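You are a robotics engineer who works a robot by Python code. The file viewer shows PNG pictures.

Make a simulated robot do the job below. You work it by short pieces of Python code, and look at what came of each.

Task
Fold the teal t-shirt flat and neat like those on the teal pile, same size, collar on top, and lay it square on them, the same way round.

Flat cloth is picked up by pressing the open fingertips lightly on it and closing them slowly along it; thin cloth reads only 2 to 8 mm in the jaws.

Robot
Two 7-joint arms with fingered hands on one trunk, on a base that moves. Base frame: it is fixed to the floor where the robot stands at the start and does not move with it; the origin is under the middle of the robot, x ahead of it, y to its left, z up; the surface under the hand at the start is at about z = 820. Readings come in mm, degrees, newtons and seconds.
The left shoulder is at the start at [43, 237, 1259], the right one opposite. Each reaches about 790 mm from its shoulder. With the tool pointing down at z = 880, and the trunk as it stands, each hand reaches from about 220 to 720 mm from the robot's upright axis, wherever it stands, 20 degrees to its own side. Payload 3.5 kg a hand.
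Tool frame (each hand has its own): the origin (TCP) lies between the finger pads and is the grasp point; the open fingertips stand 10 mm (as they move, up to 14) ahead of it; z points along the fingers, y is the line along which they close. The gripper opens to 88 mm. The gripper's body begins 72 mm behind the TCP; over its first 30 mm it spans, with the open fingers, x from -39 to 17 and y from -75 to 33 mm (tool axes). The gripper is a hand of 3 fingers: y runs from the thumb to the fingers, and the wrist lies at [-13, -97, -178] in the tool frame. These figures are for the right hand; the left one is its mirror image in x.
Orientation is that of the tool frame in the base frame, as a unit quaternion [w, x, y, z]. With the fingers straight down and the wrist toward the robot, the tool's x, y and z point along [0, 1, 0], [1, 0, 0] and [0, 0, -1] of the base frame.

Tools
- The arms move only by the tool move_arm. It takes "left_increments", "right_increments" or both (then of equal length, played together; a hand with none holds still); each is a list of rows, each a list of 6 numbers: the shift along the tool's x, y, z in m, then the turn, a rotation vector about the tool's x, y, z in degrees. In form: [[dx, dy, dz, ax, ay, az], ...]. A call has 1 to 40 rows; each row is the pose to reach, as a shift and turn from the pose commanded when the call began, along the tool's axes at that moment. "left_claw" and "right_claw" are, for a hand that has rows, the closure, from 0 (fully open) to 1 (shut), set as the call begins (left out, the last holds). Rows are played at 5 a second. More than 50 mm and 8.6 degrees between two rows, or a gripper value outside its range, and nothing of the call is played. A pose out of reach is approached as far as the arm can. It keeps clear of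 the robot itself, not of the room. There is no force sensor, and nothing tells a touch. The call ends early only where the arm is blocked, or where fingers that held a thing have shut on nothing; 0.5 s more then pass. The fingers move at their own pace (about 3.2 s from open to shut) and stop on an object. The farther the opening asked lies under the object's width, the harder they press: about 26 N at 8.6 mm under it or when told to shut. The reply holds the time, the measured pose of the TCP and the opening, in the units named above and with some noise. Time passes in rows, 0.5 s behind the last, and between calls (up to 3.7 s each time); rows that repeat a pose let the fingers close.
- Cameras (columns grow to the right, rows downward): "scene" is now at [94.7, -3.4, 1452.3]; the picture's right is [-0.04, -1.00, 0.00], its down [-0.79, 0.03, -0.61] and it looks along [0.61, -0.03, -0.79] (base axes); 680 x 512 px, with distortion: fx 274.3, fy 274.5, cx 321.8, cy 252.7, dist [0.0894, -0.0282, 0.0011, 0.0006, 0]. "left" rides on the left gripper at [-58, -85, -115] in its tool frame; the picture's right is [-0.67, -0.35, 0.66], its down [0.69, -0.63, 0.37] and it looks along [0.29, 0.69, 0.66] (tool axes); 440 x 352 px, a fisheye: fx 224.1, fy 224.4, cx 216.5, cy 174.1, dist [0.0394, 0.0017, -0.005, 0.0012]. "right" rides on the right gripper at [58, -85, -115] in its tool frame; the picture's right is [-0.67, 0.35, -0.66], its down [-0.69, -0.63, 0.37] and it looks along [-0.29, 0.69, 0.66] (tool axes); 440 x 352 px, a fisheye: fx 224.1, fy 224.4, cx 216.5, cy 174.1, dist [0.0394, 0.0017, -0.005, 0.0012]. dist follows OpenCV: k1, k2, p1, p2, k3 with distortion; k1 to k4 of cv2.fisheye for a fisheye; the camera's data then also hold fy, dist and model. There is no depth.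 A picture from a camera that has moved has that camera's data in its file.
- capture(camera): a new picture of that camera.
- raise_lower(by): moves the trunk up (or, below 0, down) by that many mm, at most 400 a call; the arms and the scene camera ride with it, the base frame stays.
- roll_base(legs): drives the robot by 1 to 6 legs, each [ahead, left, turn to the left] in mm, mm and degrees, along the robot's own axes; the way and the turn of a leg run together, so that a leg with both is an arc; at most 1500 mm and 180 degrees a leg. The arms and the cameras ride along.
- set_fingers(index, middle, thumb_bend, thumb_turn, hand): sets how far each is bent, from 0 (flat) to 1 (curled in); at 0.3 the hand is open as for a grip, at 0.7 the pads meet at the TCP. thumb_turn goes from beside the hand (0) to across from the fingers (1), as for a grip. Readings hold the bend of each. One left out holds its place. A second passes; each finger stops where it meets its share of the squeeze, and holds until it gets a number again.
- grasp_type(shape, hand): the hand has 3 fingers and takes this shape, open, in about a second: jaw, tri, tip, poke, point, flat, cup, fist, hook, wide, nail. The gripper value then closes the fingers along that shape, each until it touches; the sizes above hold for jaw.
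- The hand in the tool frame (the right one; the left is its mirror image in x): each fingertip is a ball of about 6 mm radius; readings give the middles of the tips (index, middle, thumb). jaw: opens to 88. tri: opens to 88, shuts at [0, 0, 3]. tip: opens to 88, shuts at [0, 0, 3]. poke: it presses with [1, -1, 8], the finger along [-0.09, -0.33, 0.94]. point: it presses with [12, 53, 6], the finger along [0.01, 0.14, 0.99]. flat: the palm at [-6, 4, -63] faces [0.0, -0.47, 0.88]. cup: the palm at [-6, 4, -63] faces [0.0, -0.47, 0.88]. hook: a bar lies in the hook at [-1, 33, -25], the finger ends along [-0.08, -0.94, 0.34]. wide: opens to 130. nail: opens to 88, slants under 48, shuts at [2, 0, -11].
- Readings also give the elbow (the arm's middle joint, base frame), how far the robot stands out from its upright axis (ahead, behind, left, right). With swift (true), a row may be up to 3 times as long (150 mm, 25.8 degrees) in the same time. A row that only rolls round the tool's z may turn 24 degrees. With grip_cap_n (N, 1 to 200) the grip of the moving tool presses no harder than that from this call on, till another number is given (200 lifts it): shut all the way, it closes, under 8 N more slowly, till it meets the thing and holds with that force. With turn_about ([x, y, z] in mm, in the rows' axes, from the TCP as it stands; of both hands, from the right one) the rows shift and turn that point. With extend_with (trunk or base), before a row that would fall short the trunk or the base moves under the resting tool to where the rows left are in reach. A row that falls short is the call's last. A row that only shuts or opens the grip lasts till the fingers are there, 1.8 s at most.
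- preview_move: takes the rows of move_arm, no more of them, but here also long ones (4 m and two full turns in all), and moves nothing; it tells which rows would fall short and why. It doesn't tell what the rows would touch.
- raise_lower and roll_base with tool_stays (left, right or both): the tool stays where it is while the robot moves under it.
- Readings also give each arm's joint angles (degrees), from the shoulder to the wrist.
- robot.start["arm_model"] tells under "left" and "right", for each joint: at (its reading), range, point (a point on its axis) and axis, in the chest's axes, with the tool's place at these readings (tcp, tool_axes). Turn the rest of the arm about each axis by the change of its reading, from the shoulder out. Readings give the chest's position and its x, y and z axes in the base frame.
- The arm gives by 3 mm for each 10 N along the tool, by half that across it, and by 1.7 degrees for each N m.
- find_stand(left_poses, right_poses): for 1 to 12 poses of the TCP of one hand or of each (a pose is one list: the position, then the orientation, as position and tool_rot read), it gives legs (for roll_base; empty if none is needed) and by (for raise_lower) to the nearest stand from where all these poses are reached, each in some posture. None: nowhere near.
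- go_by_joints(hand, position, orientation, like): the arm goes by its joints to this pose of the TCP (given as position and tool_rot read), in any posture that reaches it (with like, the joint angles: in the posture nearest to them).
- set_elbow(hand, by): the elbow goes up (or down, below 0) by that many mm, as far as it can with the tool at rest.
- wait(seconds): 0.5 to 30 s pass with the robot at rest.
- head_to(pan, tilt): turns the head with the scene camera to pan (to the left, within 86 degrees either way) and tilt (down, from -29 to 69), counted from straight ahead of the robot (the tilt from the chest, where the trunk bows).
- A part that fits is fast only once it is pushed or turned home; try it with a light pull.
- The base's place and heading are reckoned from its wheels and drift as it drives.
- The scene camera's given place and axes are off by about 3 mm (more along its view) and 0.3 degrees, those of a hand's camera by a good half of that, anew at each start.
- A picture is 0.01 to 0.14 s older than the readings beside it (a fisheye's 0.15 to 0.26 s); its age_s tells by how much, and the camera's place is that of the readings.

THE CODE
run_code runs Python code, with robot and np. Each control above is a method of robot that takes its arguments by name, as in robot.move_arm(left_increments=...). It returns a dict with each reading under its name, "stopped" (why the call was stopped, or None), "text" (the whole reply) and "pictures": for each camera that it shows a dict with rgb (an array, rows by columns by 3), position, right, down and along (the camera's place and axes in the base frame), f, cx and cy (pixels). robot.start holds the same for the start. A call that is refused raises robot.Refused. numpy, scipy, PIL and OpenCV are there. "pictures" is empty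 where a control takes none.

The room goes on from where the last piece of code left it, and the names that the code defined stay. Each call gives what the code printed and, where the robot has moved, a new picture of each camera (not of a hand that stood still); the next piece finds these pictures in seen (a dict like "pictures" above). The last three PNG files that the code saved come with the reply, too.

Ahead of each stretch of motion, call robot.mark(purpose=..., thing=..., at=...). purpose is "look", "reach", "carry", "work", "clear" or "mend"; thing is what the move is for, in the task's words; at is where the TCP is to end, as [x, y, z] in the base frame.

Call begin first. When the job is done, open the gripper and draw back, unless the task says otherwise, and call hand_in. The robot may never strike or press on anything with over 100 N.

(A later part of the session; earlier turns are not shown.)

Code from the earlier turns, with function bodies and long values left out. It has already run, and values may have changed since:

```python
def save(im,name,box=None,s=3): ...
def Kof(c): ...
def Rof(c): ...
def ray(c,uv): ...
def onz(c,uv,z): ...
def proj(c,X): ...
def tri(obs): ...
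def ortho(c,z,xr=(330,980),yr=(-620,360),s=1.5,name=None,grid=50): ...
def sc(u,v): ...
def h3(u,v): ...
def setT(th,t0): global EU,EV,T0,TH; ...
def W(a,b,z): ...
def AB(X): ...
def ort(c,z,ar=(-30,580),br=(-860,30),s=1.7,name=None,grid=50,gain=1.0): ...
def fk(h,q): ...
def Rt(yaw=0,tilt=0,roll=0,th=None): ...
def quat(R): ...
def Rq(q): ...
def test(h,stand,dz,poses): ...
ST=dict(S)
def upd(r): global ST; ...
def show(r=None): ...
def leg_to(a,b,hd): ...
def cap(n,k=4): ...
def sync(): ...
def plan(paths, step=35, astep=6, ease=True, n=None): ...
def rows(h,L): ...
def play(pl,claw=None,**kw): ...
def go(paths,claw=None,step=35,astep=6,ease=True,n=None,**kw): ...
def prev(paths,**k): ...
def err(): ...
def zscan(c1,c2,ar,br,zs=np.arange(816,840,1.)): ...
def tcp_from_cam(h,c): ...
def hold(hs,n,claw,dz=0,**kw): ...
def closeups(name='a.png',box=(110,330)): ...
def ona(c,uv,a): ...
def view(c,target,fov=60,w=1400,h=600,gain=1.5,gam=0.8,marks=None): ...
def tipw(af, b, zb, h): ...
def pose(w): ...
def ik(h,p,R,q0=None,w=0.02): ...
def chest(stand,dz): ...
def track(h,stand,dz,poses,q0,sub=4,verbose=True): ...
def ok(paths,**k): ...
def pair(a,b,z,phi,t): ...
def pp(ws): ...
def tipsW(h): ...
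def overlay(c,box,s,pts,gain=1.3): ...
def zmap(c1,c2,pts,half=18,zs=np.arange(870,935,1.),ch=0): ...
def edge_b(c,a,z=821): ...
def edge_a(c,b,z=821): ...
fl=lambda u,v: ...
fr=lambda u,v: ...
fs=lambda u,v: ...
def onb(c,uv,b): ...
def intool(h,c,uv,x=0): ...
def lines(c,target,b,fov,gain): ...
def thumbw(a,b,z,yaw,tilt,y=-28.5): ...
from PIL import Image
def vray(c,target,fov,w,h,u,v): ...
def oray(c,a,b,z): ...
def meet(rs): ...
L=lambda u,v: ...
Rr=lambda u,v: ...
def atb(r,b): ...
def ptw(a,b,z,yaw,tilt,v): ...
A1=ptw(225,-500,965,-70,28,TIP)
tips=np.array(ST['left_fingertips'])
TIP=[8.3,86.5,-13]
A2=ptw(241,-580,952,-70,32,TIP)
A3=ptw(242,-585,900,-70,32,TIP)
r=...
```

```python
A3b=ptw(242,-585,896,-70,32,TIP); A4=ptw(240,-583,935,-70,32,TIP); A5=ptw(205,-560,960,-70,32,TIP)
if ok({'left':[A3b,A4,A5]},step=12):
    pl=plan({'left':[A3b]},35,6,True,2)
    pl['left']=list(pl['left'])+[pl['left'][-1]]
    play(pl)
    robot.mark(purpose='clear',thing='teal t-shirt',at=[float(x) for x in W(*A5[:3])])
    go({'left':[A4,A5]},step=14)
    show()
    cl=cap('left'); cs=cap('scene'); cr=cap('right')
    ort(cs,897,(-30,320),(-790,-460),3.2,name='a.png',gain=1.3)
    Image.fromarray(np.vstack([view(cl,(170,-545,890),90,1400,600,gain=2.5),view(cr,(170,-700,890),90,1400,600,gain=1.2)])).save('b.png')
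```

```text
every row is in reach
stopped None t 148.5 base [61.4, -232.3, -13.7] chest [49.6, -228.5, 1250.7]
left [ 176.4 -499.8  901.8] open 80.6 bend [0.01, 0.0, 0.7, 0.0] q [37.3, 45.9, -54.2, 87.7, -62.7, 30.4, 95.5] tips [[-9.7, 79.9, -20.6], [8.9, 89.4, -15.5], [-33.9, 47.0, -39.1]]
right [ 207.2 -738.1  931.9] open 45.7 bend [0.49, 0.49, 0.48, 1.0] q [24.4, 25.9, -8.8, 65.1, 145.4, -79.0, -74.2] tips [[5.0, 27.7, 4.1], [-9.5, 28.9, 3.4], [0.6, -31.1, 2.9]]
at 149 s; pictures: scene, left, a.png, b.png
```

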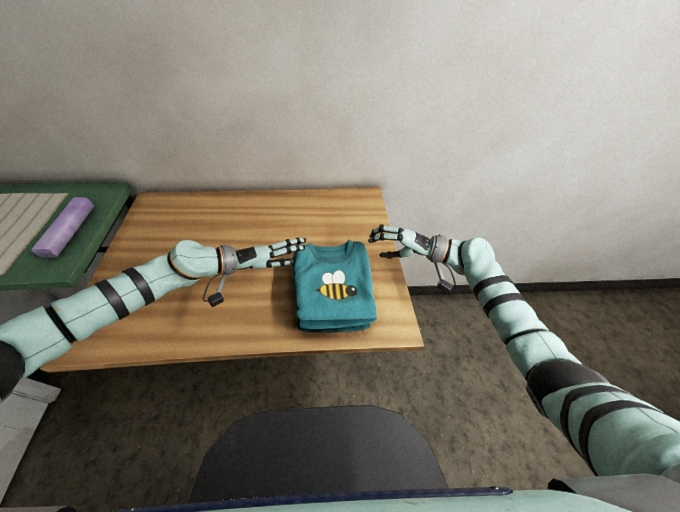

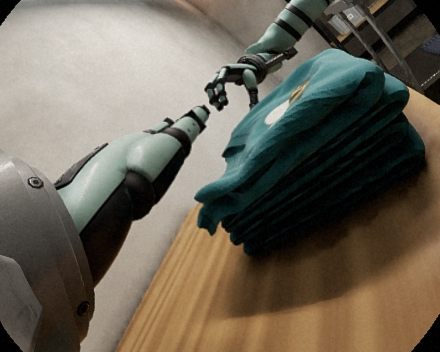

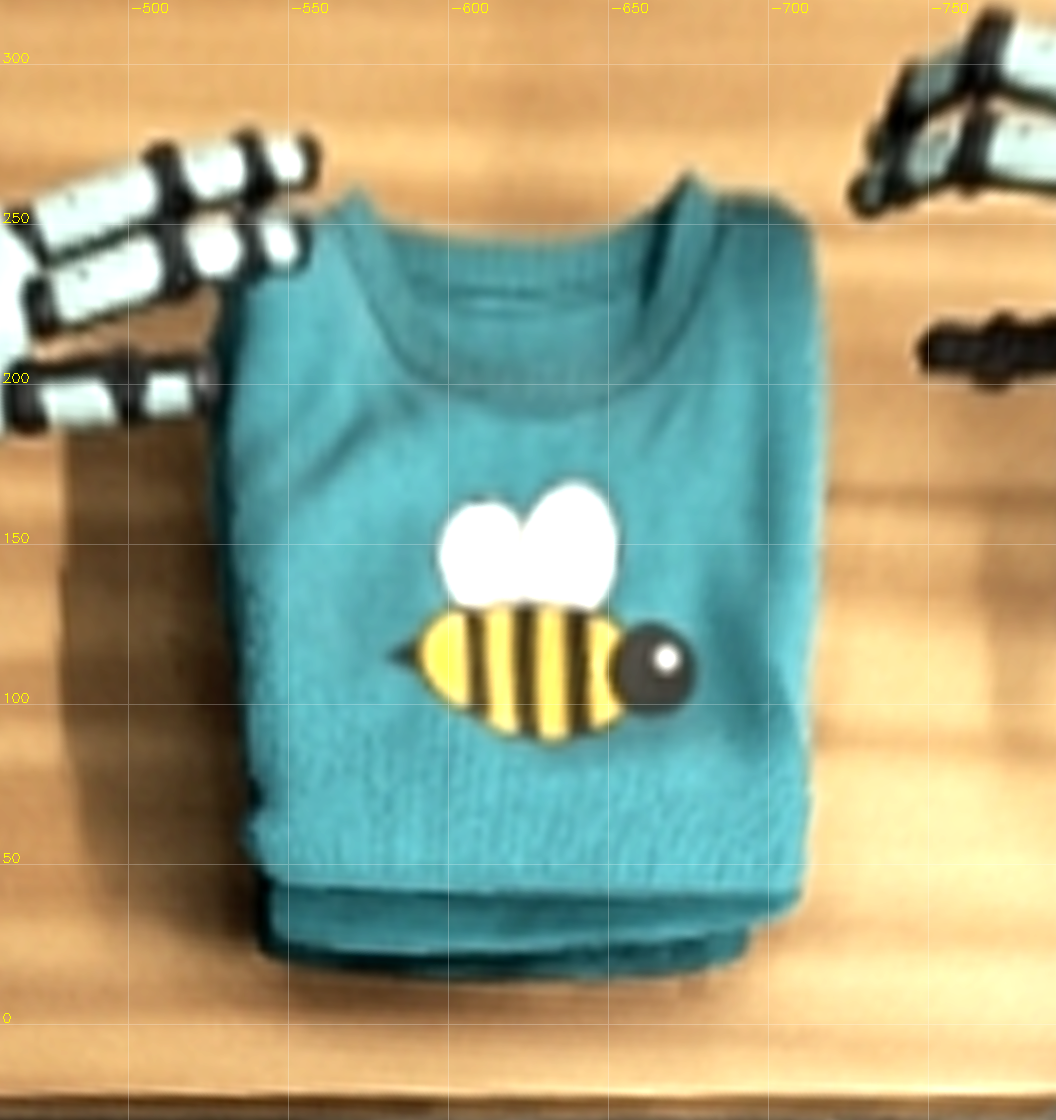

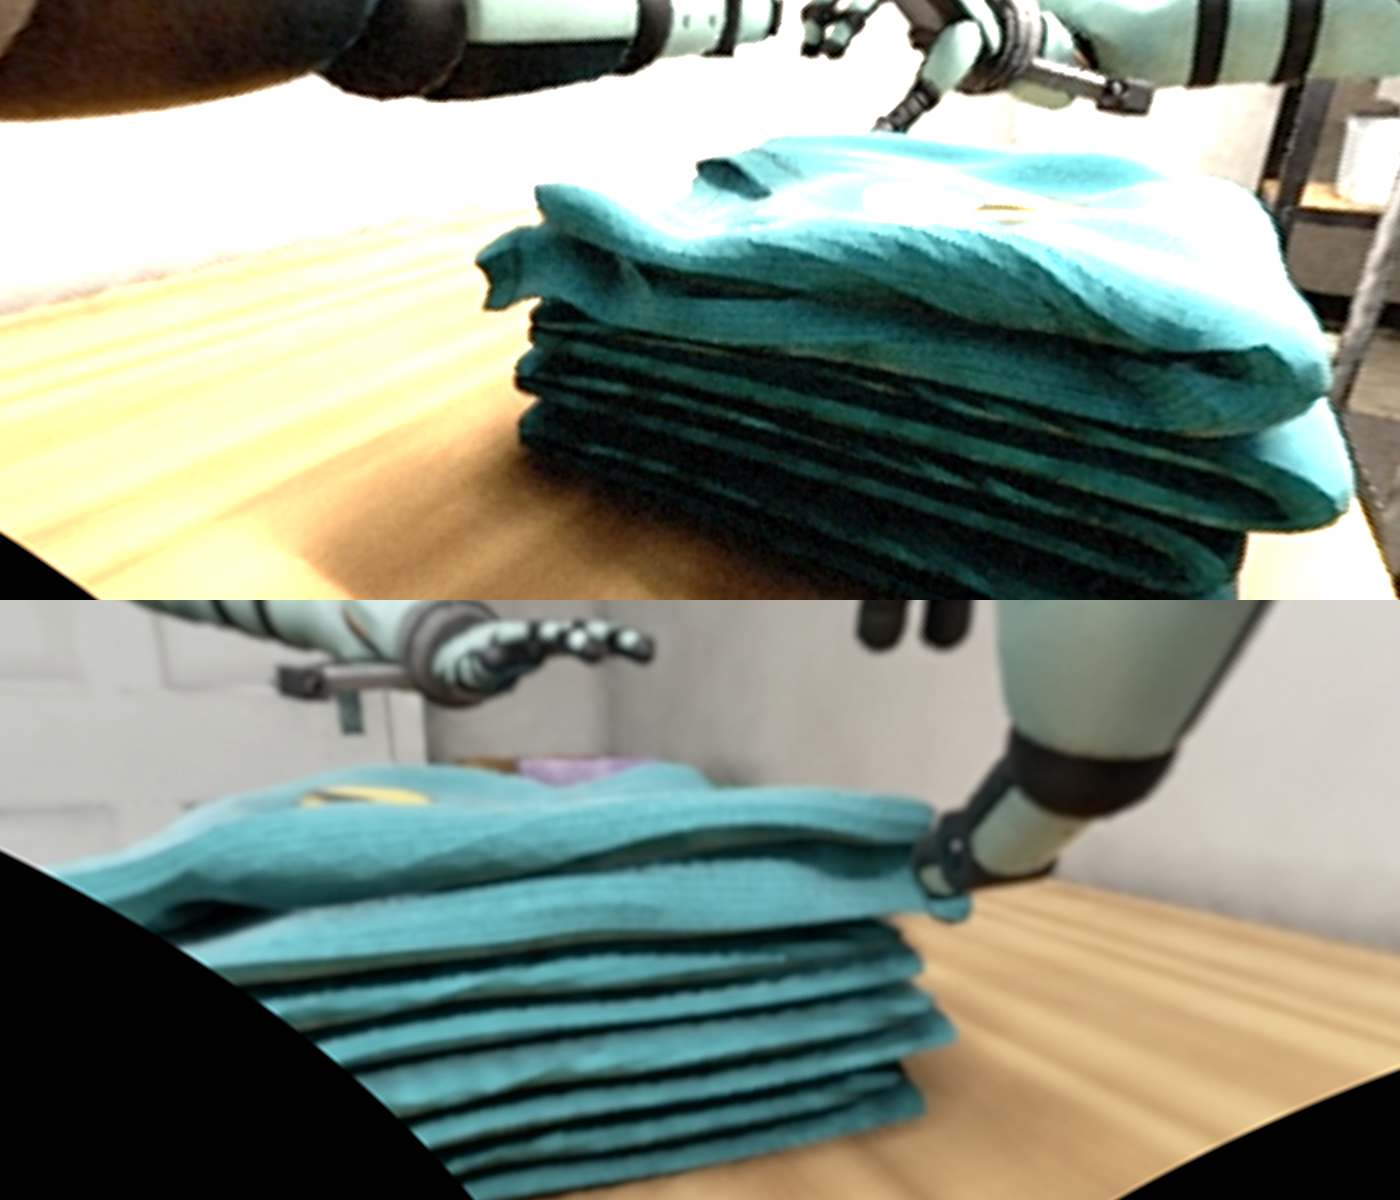

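```python
L=lambda u,v: vray(cl,(170,-545,890),90,1400,600,u,v)
Rr=lambda u,v: vray(cr,(170,-700,890),90,1400,600,u,v-600)
print('left shoulder',meet([L(538,186),Rr(690,766)]), atb(L(538,186),-547))
print('right neck tip',meet([L(697,163),oray(cs,266,-675,897)]))
for uv in [(900,228),(1000,240),(700,255),(1270,345),(480,262),(487,308),(535,308)]: print(uv,atb(L(*uv),-533),atb(L(*uv),-548))
print('left ridge from right',atb(Rr(380,765),-555), 'right ridge from left',atb(L(850,137),-700),atb(L(1100,156),-700))
print('bee',meet([L(1000,208),oray(cs,115,-625,897)]), meet([L(890,190),oray(cs,155,-640,897)]))
Image.fromarray(view(cl,(150,-610,900),70,1400,700,gain=1.3)).save('b.png')
save(cs['rgb'],'c.png',(270,220,400,350),8)
```

```text
left shoulder (array([ 231.2, -548.9,  915.3]), [1.2, 1.2]) [ 229.1 -547.   914.6]
right neck tip (array([ 256.3, -674.6,  904.2]), [2.9, 2.9])
(900, 228) [ 114.8 -533.   919.8] [ 119. -548.  916.]
(1000, 240) [  95.8 -533.   920. ] [  98.  -548.   916.3]
(700, 255) [ 162.4 -533.   906.7] [ 171.9 -548.   901.6]
(1270, 345) [  52.8 -533.   908.5] [  50.4 -548.   903.6]
(480, 262) [ 242.1 -533.   892.1] [ 260.2 -548.   885.4]
(487, 308) [ 241.2 -533.   877.2] [ 259.3 -548.   868.9]
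(535, 308) [ 220.1 -533.   881.5] [ 235.9 -548.   873.6]
left ridge from right [ 100.4 -555.   918.9] right ridge from left [ 188.7 -700.   916.2] [  90.1 -700.   915.5]
bee (array([ 110. , -624.2,  907. ]), [0.7, 0.7]) (array([ 149.5, -639. ,  906.3]), [0.4, 0.4])
at 149 s; pictures: b.png, c.png
```

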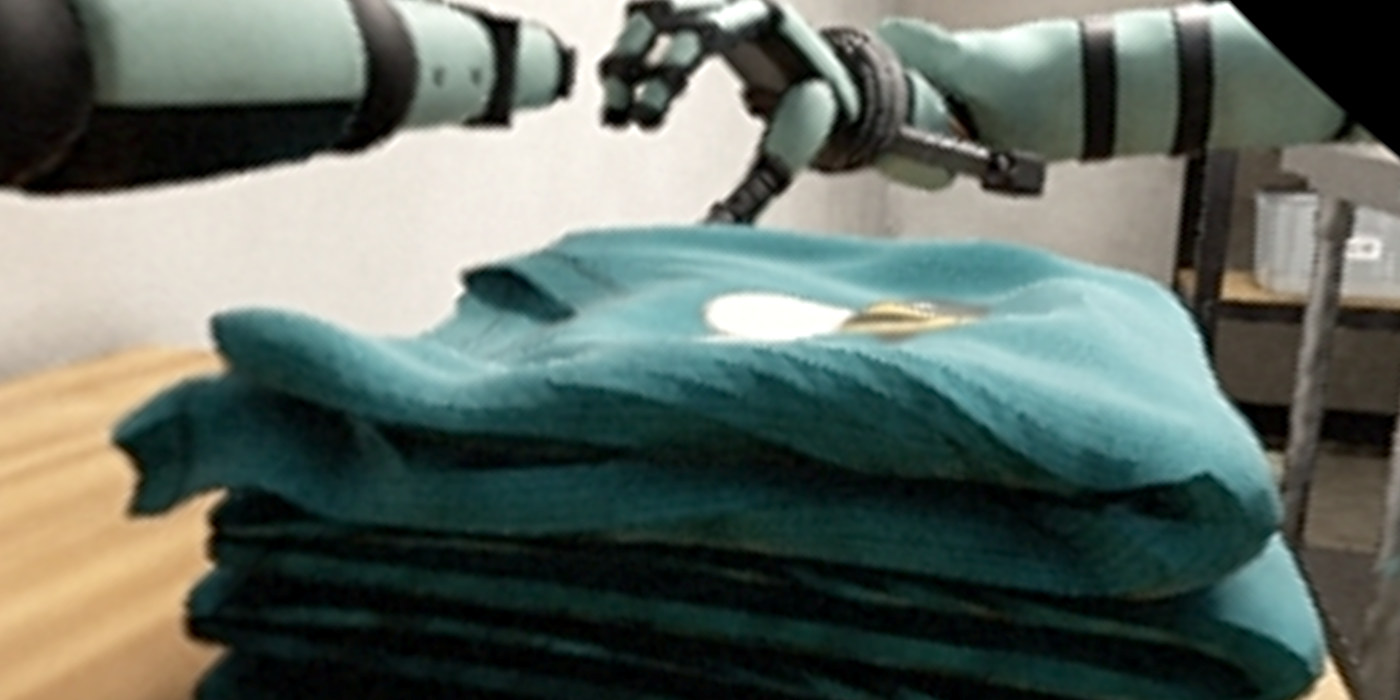

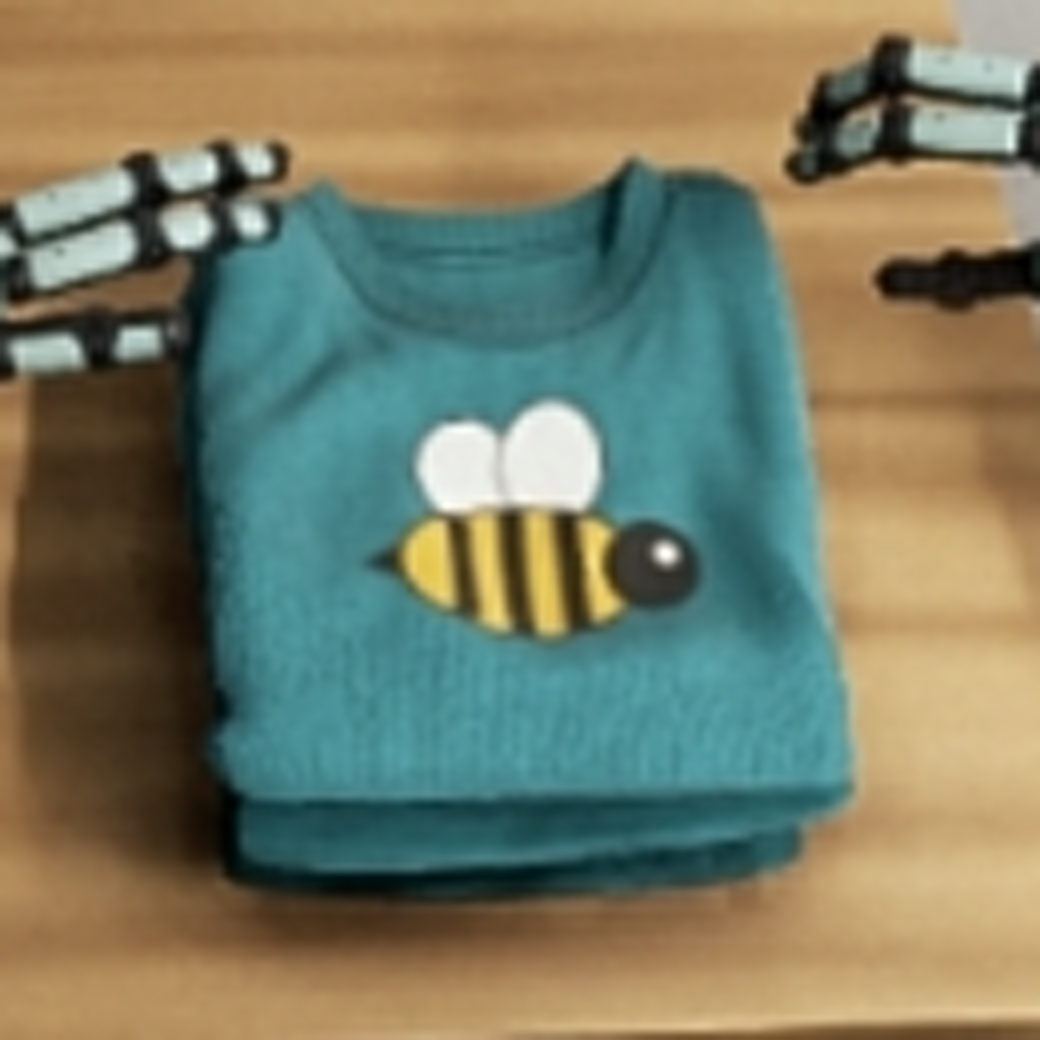

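```python
TL=[8.3,86.5,-13]; TR=[-8.3,86.5,-13]
l=lambda a,b,z,yaw=-70: ptw(a,b,z,yaw,32,TL)
rr=lambda a,b,z,yaw=70: ptw(a,b,z,yaw,32,TR)
print({j:(v['range']) for j,v in enumerate(robot.start['arm_model']['left']['joints'])} if 'joints' in robot.start['arm_model']['left'] else robot.start['arm_model']['left'])
P1={'left':[l(150,-580,945,-64),l(148,-585,898,-64)],'right':[rr(228,-664,950),rr(228,-659,897)]}
ok(P1,step=14)
P2={'left':P1['left']+[l(148,-583,940,-64),l(130,-480,990,-55)],'right':P1['right']+[rr(226,-660,938),rr(148,-660,940,64),rr(146,-659,898,64)]}
ok(P2,step=25)
for nm,w_,v in (('Lcam',P1['left'][-1],[-58,-85,-115]),('Rcam',P1['right'][-1],[58,-85,-115]),('Rcam2',P2['right'][-1],[58,-85,-115])):
    print(nm,np.round(AB(W(*w_[:3])+Rt(*w_[3:])@np.array(v,float))))
```

```text
{'at': [65.61, 41.76, -41.54, 120.75, 98.52, -136.68, 121.78], 'range': [[-66.0, 170.0], [-23.0, 147.0], [-147.0, 147.0], [2.0, 144.0], [-164.0, 164.0], [-164.0, 164.0], [-172.0, 172.0]], 'point': [[36.9, 173.3, 1.1], [55.0, 237.2, 12.3], [129.9, 283.1, -8.9], [320.8, 368.8, -47.6], [354.8, 288.2, -8.3], [365.9, 113.4, 76.0], [401.2, 113.3, 33.9]], 'axis': [[0.0007, -0.9554, -0.2953], [0.4108, -0.269, 0.8712], [-0.8289, -0.5082, 0.234], [0.0118, -0.434, -0.9008], [-0.057, 0.8991, -0.434], [-0.8849, 0.457, -0.0895], [-0.6423, 0.0007, 0.7664]], 'slides': [False, False, False, False, False, False, False], 'tcp': [471.8, 100.6, -96.6], 'tool_axes': [[0.0011, 1.0, -0.0001], [0.9987, -0.0011, 0.0517], [0.0517, -0.0001, -0.9987]]}
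every row is in reach
Traceback (most recent call last):
  File "code77", line 8, in <module>
    ok(P2,step=25)
    ~~^^^^^^^^^^^^
  File "code38", line 9, in ok
    pl=plan(paths,**k); t=robot.preview_move(**{h+'_increments':rows(h,L) for h,L in pl.items()})['text']
  File "code7", line 21, in plan
    X=PchipInterpolator(s,np.array([q[0] for q in p]))(t); Rs=Slerp(s,Rot.from_matrix([q[1] for q in p]))(t).as_matrix()
      ~~~~~~~~~~~~~~~~~^^^^^^^^^^^^^^^^^^^^^^^^^^^^^^^
ValueError: The length of `y` along `axis`=0 doesn't match the length of `x`
at 149 s; pictures: scene
```

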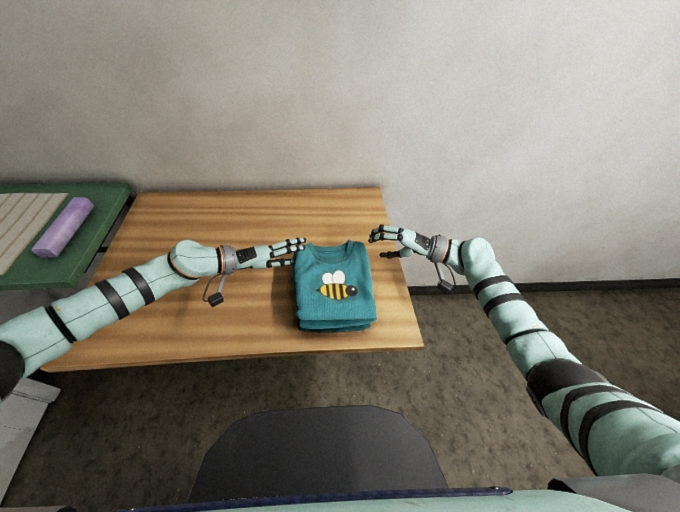

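```python
Q2={'left':[l(148,-583,938,-64),l(140,-520,970,-58),l(130,-470,990,-52)],'right':[rr(226,-660,938),rr(148,-660,940,64),rr(146,-659,898,64)]}
ok({h:P1[h]+Q2[h] for h in P1},step=25)
for nm,w_,v in (('Lcam',P1['left'][-1],[-58,-85,-115]),('Rcam',P1['right'][-1],[58,-85,-115]),('Rcam2',Q2['right'][-1],[58,-85,-115])):
    print(nm,np.round(AB(W(*w_[:3])+Rt(*w_[3:])@np.array(v,float))))
```

```text
every row is in reach
Lcam [   1. -435.  894.]
Rcam [  97. -824.  893.]
Rcam2 [  -1. -809.  894.]
at 149 s; pictures: scene
```

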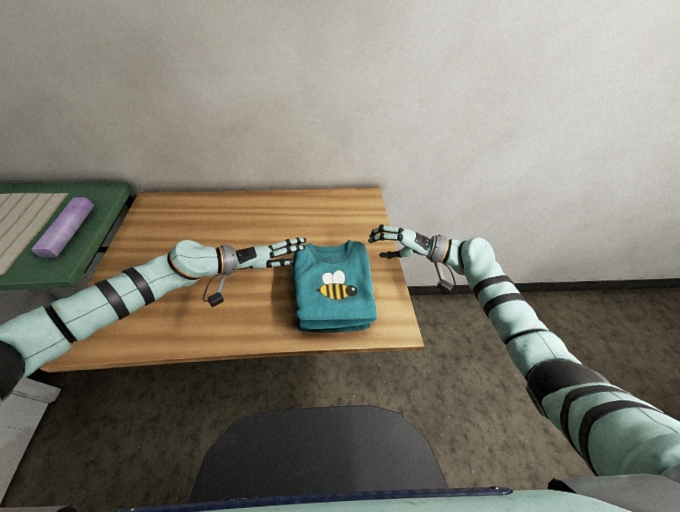

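```python
robot.mark(purpose='work',thing='teal t-shirt',at=[float(x) for x in W(*P1['right'][-1][:3])])
upd(robot.grasp_type(shape='flat',hand='right'))
pl=plan(P1,14,6,True,None)
pl={h:list(v)+[v[-1]] for h,v in pl.items()}
play(pl); show()
for h in ('left','right'): print([np.round(AB(t),1) for t in tipsW(h)])
cl=cap('left'); cs=cap('scene'); cr=cap('right')
ort(cs,897,(-30,320),(-790,-460),3.2,name='a.png',gain=1.3)
Image.fromarray(np.vstack([view(cl,(130,-545,890),80,1400,600,gain=2.5),view(cr,(170,-700,890),90,1400,600,gain=1.2)])).save('b.png')
```

```text
stopped None t 152.3 base [61.4, -232.3, -13.7] chest [48.5, -228.2, 1250.9]
left [ 113.1 -528.6  841.1] open 80.6 bend [0.0, 0.0, 0.7, 0.0] q [27.4, 42.5, -58.5, 94.0, -70.6, 13.5, 104.7] tips [[-10.0, 80.7, -21.3], [8.8, 88.9, -17.2], [-34.2, 48.4, -40.2]]
right [ 199.7 -718.2  840.3] open 80.6 bend [0.01, 0.0, 0.32, 0.0] q [26.8, 27.1, -21.4, 64.0, 123.6, -65.8, -70.3] tips [[9.8, 79.8, -21.1], [-8.7, 88.7, -16.4], [34.3, 47.8, -39.9]]
[array([ 129.1, -584.1,  902.2]), array([ 150. , -584.1,  903. ]), array([  91., -561.,  901.])]
[array([ 210. , -662. ,  900.6]), array([ 230.8, -659. ,  901.4]), array([ 174.2, -688.3,  899.5])]
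at 153 s; pictures: scene, right, left, a.png, b.png
```

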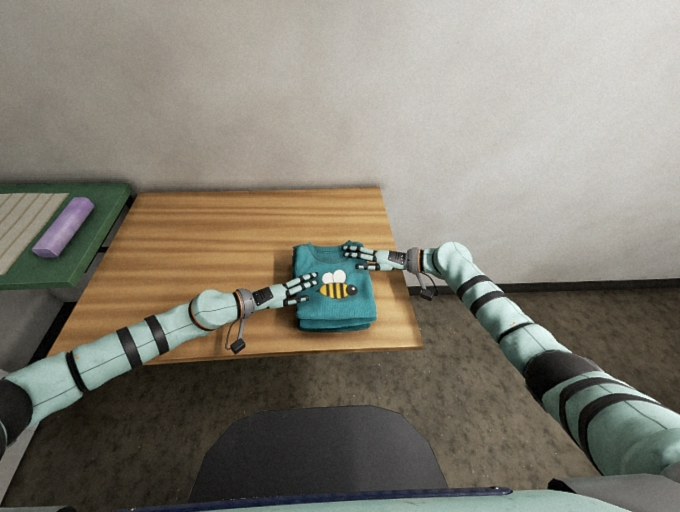

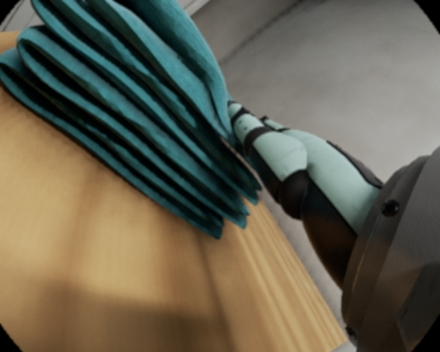

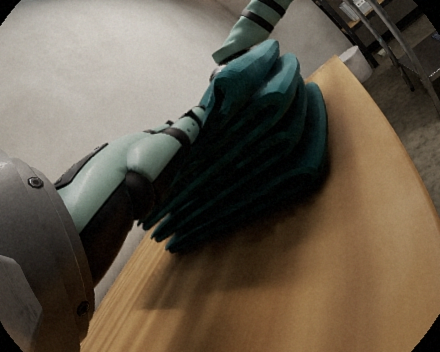

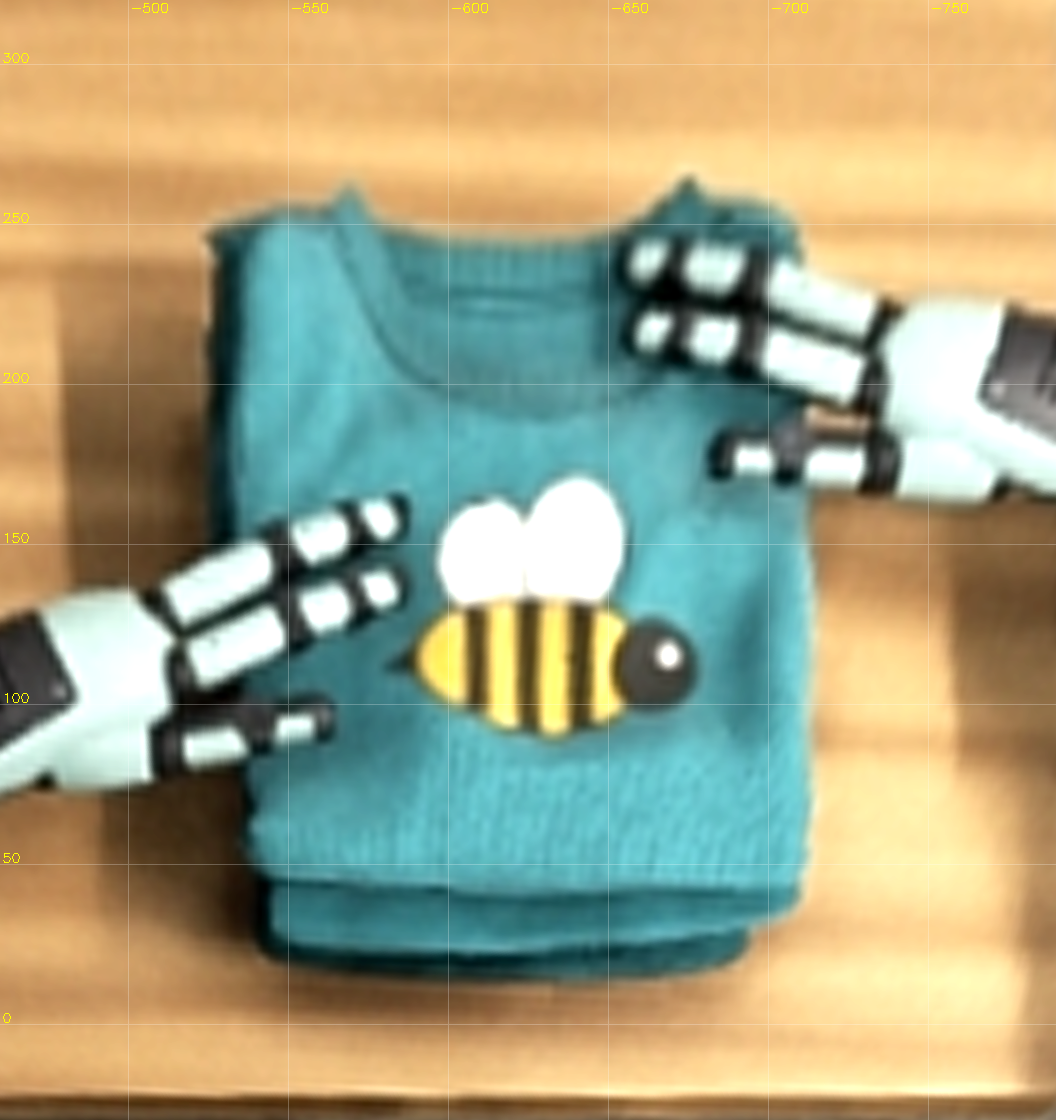

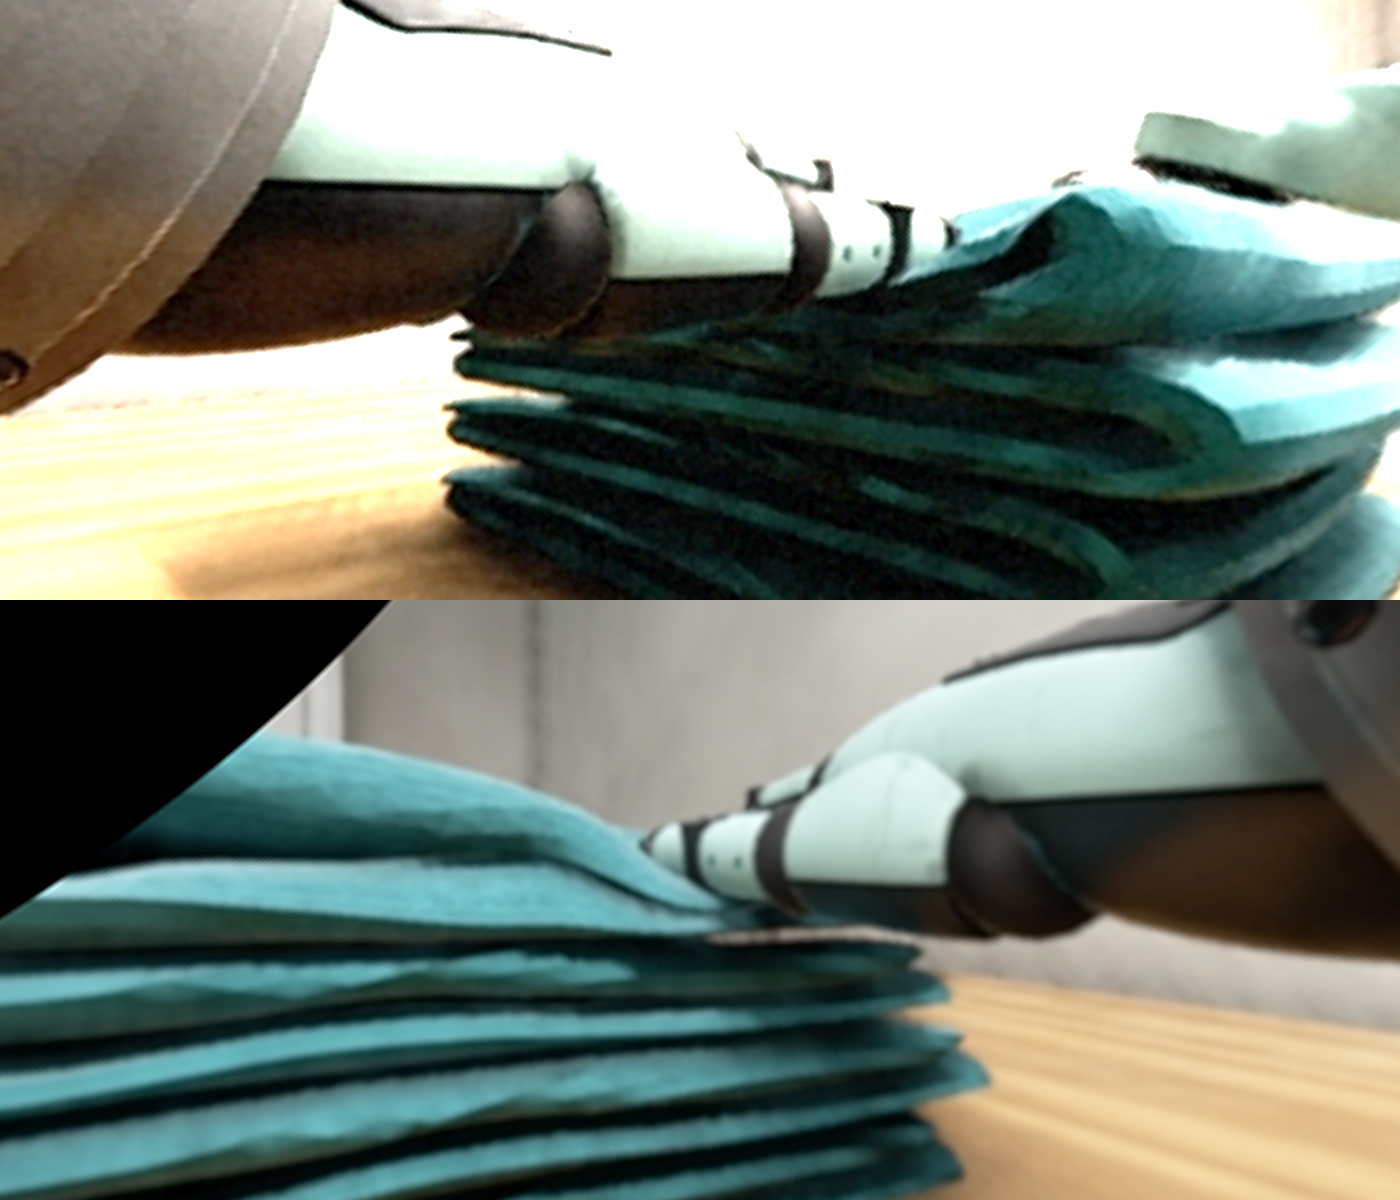

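```python
robot.mark(purpose='work',thing='teal t-shirt',at=[float(x) for x in W(*Q2['right'][-1][:3])])
if ok(Q2,step=16):
    pl=plan(Q2,16,6,True,None)
    pl={h:list(v)+[v[-1]] for h,v in pl.items()}
    play(pl)
    Q3={'right':[rr(146,-661,938,64),rr(138,-720,970,58),rr(130,-770,990,52)]}
    if ok(Q3,step=20):
        robot.mark(purpose='clear',thing='teal t-shirt',at=[float(x) for x in W(*Q3['right'][-1][:3])])
        go(Q3,step=20)
show()
cl=cap('left'); cs=cap('scene'); cr=cap('right')
ort(cs,900,(-30,320),(-790,-460),3.2,name='a.png',gain=1.3)
Image.fromarray(np.vstack([view(cl,(140,-600,885),56,1400,700,gain=1.5),view(cr,(140,-640,885),56,1400,700,gain=1.1)])).save('b.png')
```

```text
every row is in reach
every row is in reach
stopped None t 158.4 base [61.4, -232.3, -13.7] chest [48.0, -228.3, 1251.0]
left [  84.7 -422.5  932.2] open 0.0 bend [0.0, 0.0, 0.7, 0.0] q [39.1, 74.6, -77.2, 121.0, -63.5, -15.0, 132.5] tips [[-10.0, 80.7, -21.3], [9.1, 90.9, -18.7], [-34.2, 48.4, -40.2]]
right [  85.  -817.1  932.2] open 80.6 bend [0.01, 0.0, 0.32, 0.0] q [-5.5, 49.9, -9.1, 112.2, 111.4, -43.5, -47.9] tips [[9.8, 80.6, -20.9], [-8.6, 89.5, -16.5], [34.6, 46.8, -39.6]]
at 158 s; pictures: scene, right, left, a.png, b.png
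```

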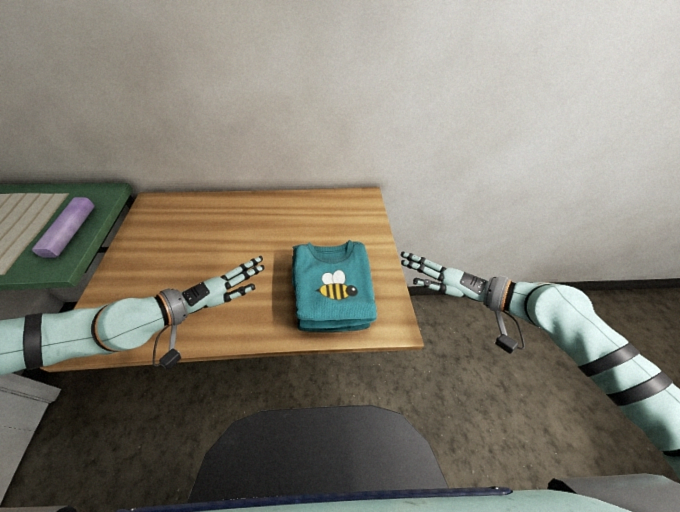

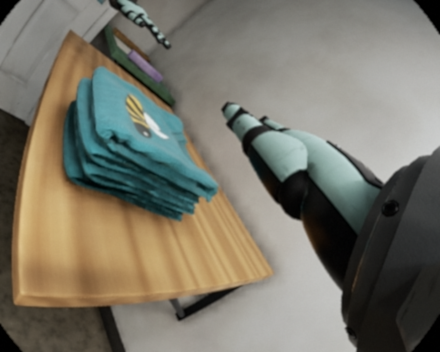

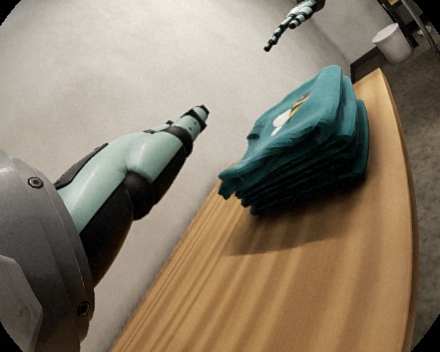

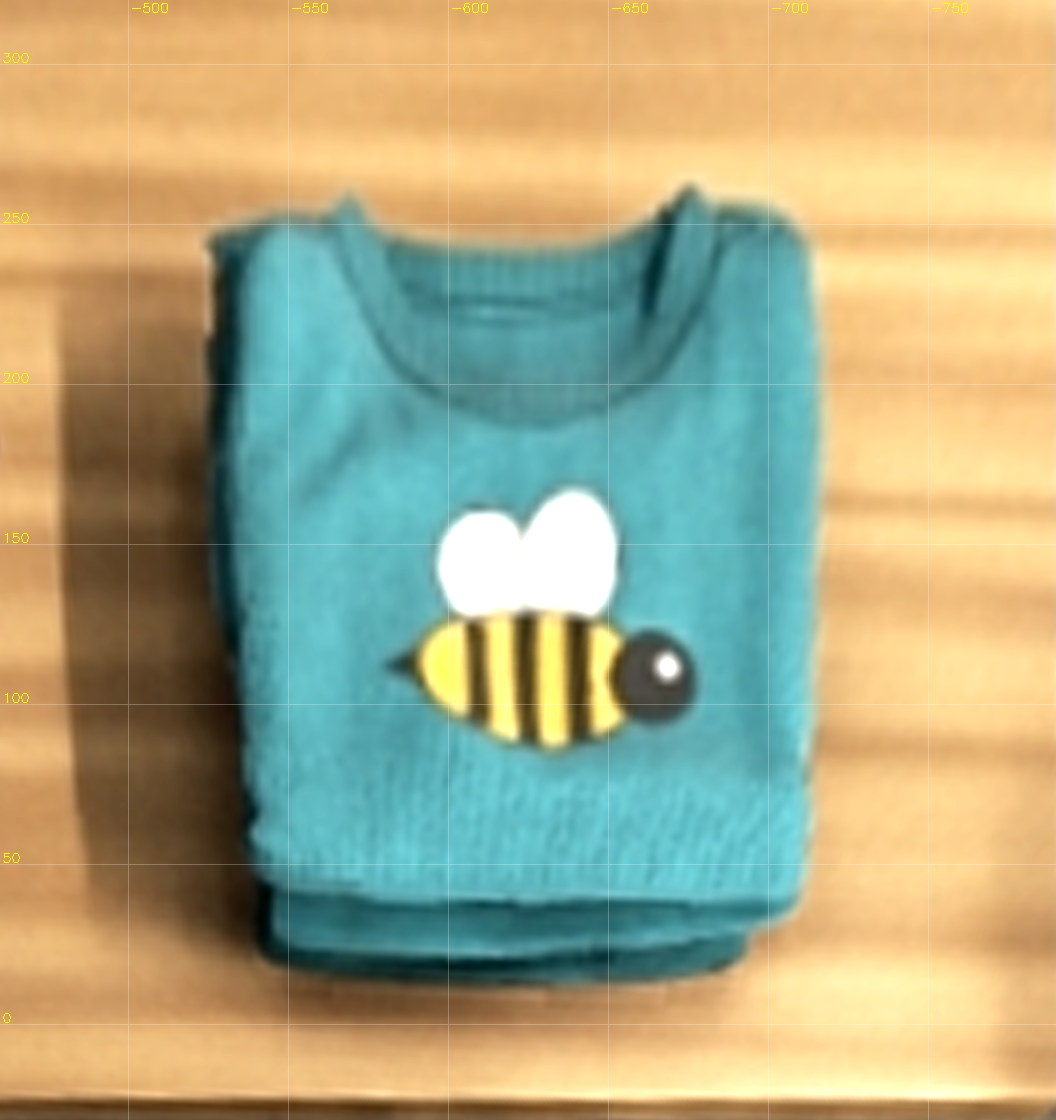

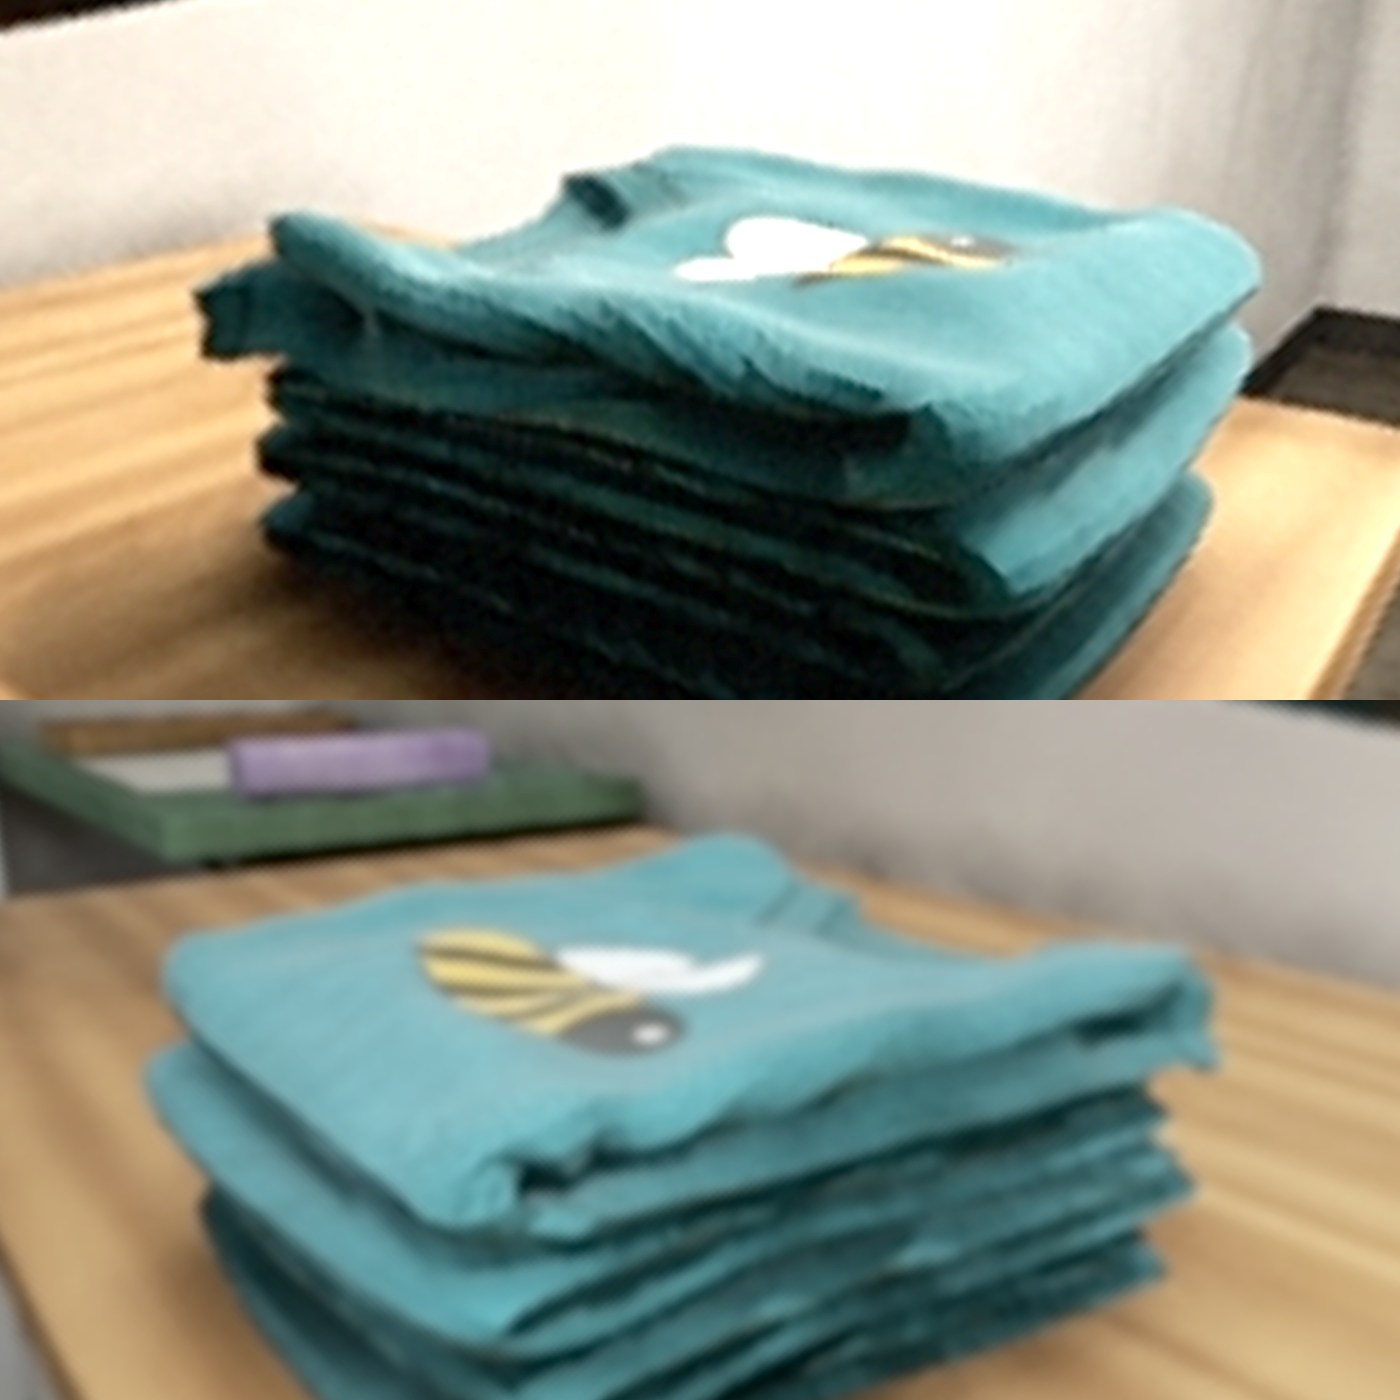

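```python
L=lambda u,v: vray(cl,(140,-600,885),56,1400,700,u,v)
Rr=lambda u,v: vray(cr,(140,-640,885),56,1400,700,u,v-700)
print('eye',meet([L(962,241),Rr(648,1033),oray(cs,112,-668.5,900)]))
print('left shoulder',meet([L(285,213),Rr(760,838)]))
print('right shoulder',meet([L(675,148),Rr(1165,945)]))
print('left lower corner',meet([L(195,292),oray(cs,244,-525,900)]))
F={'left':[(40,-370,1000,-35,25)],'right':[(40,-860,1000,35,25)]}
if ok(F,step=22):
    robot.mark(purpose='clear',thing='teal t-shirt',at=[float(x) for x in W(*F['right'][-1][:3])])
    go(F,step=22)
    for h in ('left','right'): upd(robot.grasp_type(shape='jaw',hand=h))
show()
cs=cap('scene')
ort(cs,900,(-30,320),(-790,-460),3.2,name='a.png',gain=1.3)
```

```text
eye (array([ 106.3, -668.3,  904.2]), [1.8, 1.6, 2.9])
left shoulder (array([ 231.3, -549.9,  916.7]), [0.6, 0.6])
right shoulder (array([ 229.5, -706.3,  911.6]), [0.2, 0.2])
left lower corner (array([ 241.2, -526.7,  900.5]), [2.4, 2.4])
every row is in reach
stopped None t 163.2 base [61.4, -232.3, -13.7] chest [47.4, -228.1, 1250.4]
left [  41.5 -370.2  999.7] open 80.8 bend [0.31, 0.3, 0.34, 0.97] q [-4.6, 74.6, -21.6, 142.7, 30.4, -35.5, 51.5] tips [[-6.3, 48.4, 2.5], [8.8, 50.4, 3.4], [0.3, -49.0, 1.4]]
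right [  41.8 -859.8  999.5] open 84.0 bend [0.29, 0.29, 0.33, 0.86] q [-21.5, 62.0, 5.3, 134.2, 77.5, -37.0, -0.6] tips [[4.8, 51.0, 1.4], [-9.0, 52.1, 2.7], [7.4, -44.2, 2.7]]
at 163 s; pictures: scene, right, left, a.png
```

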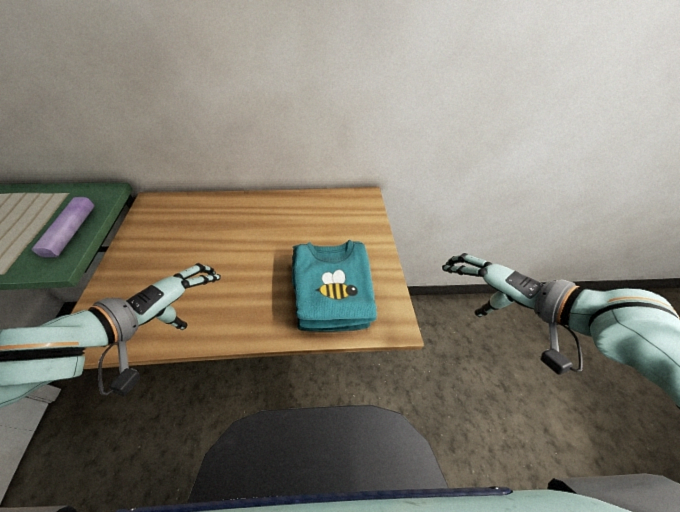

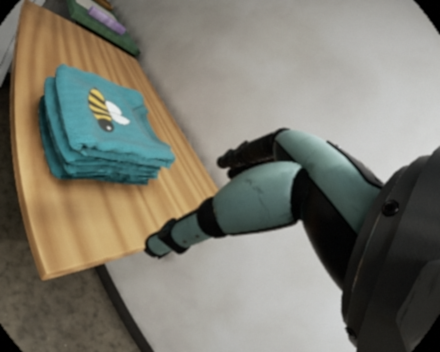

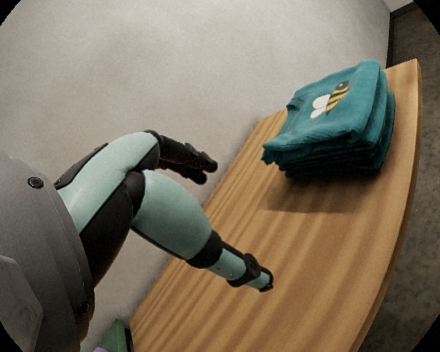

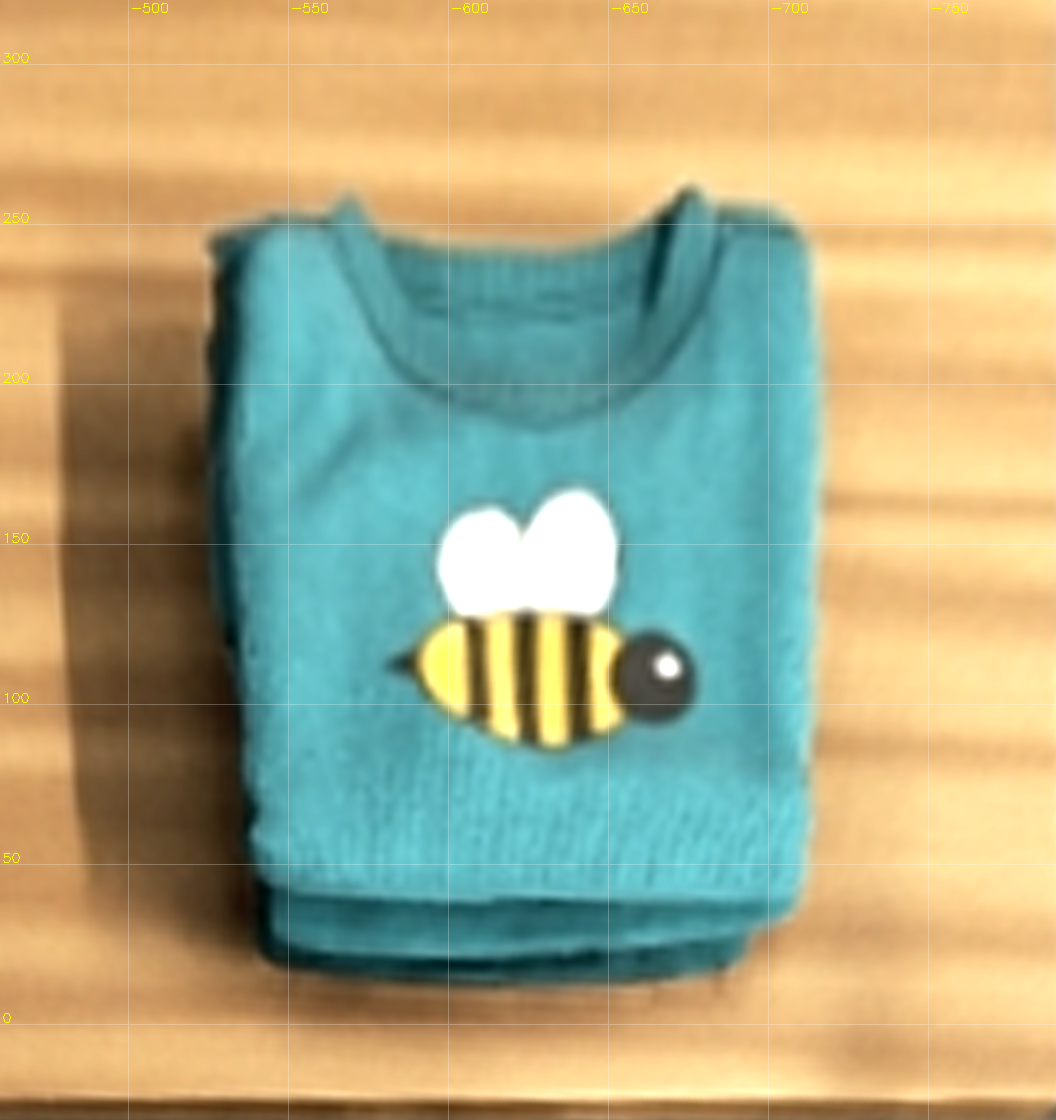

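Request:
hand_in()

```text
Handed in.
```

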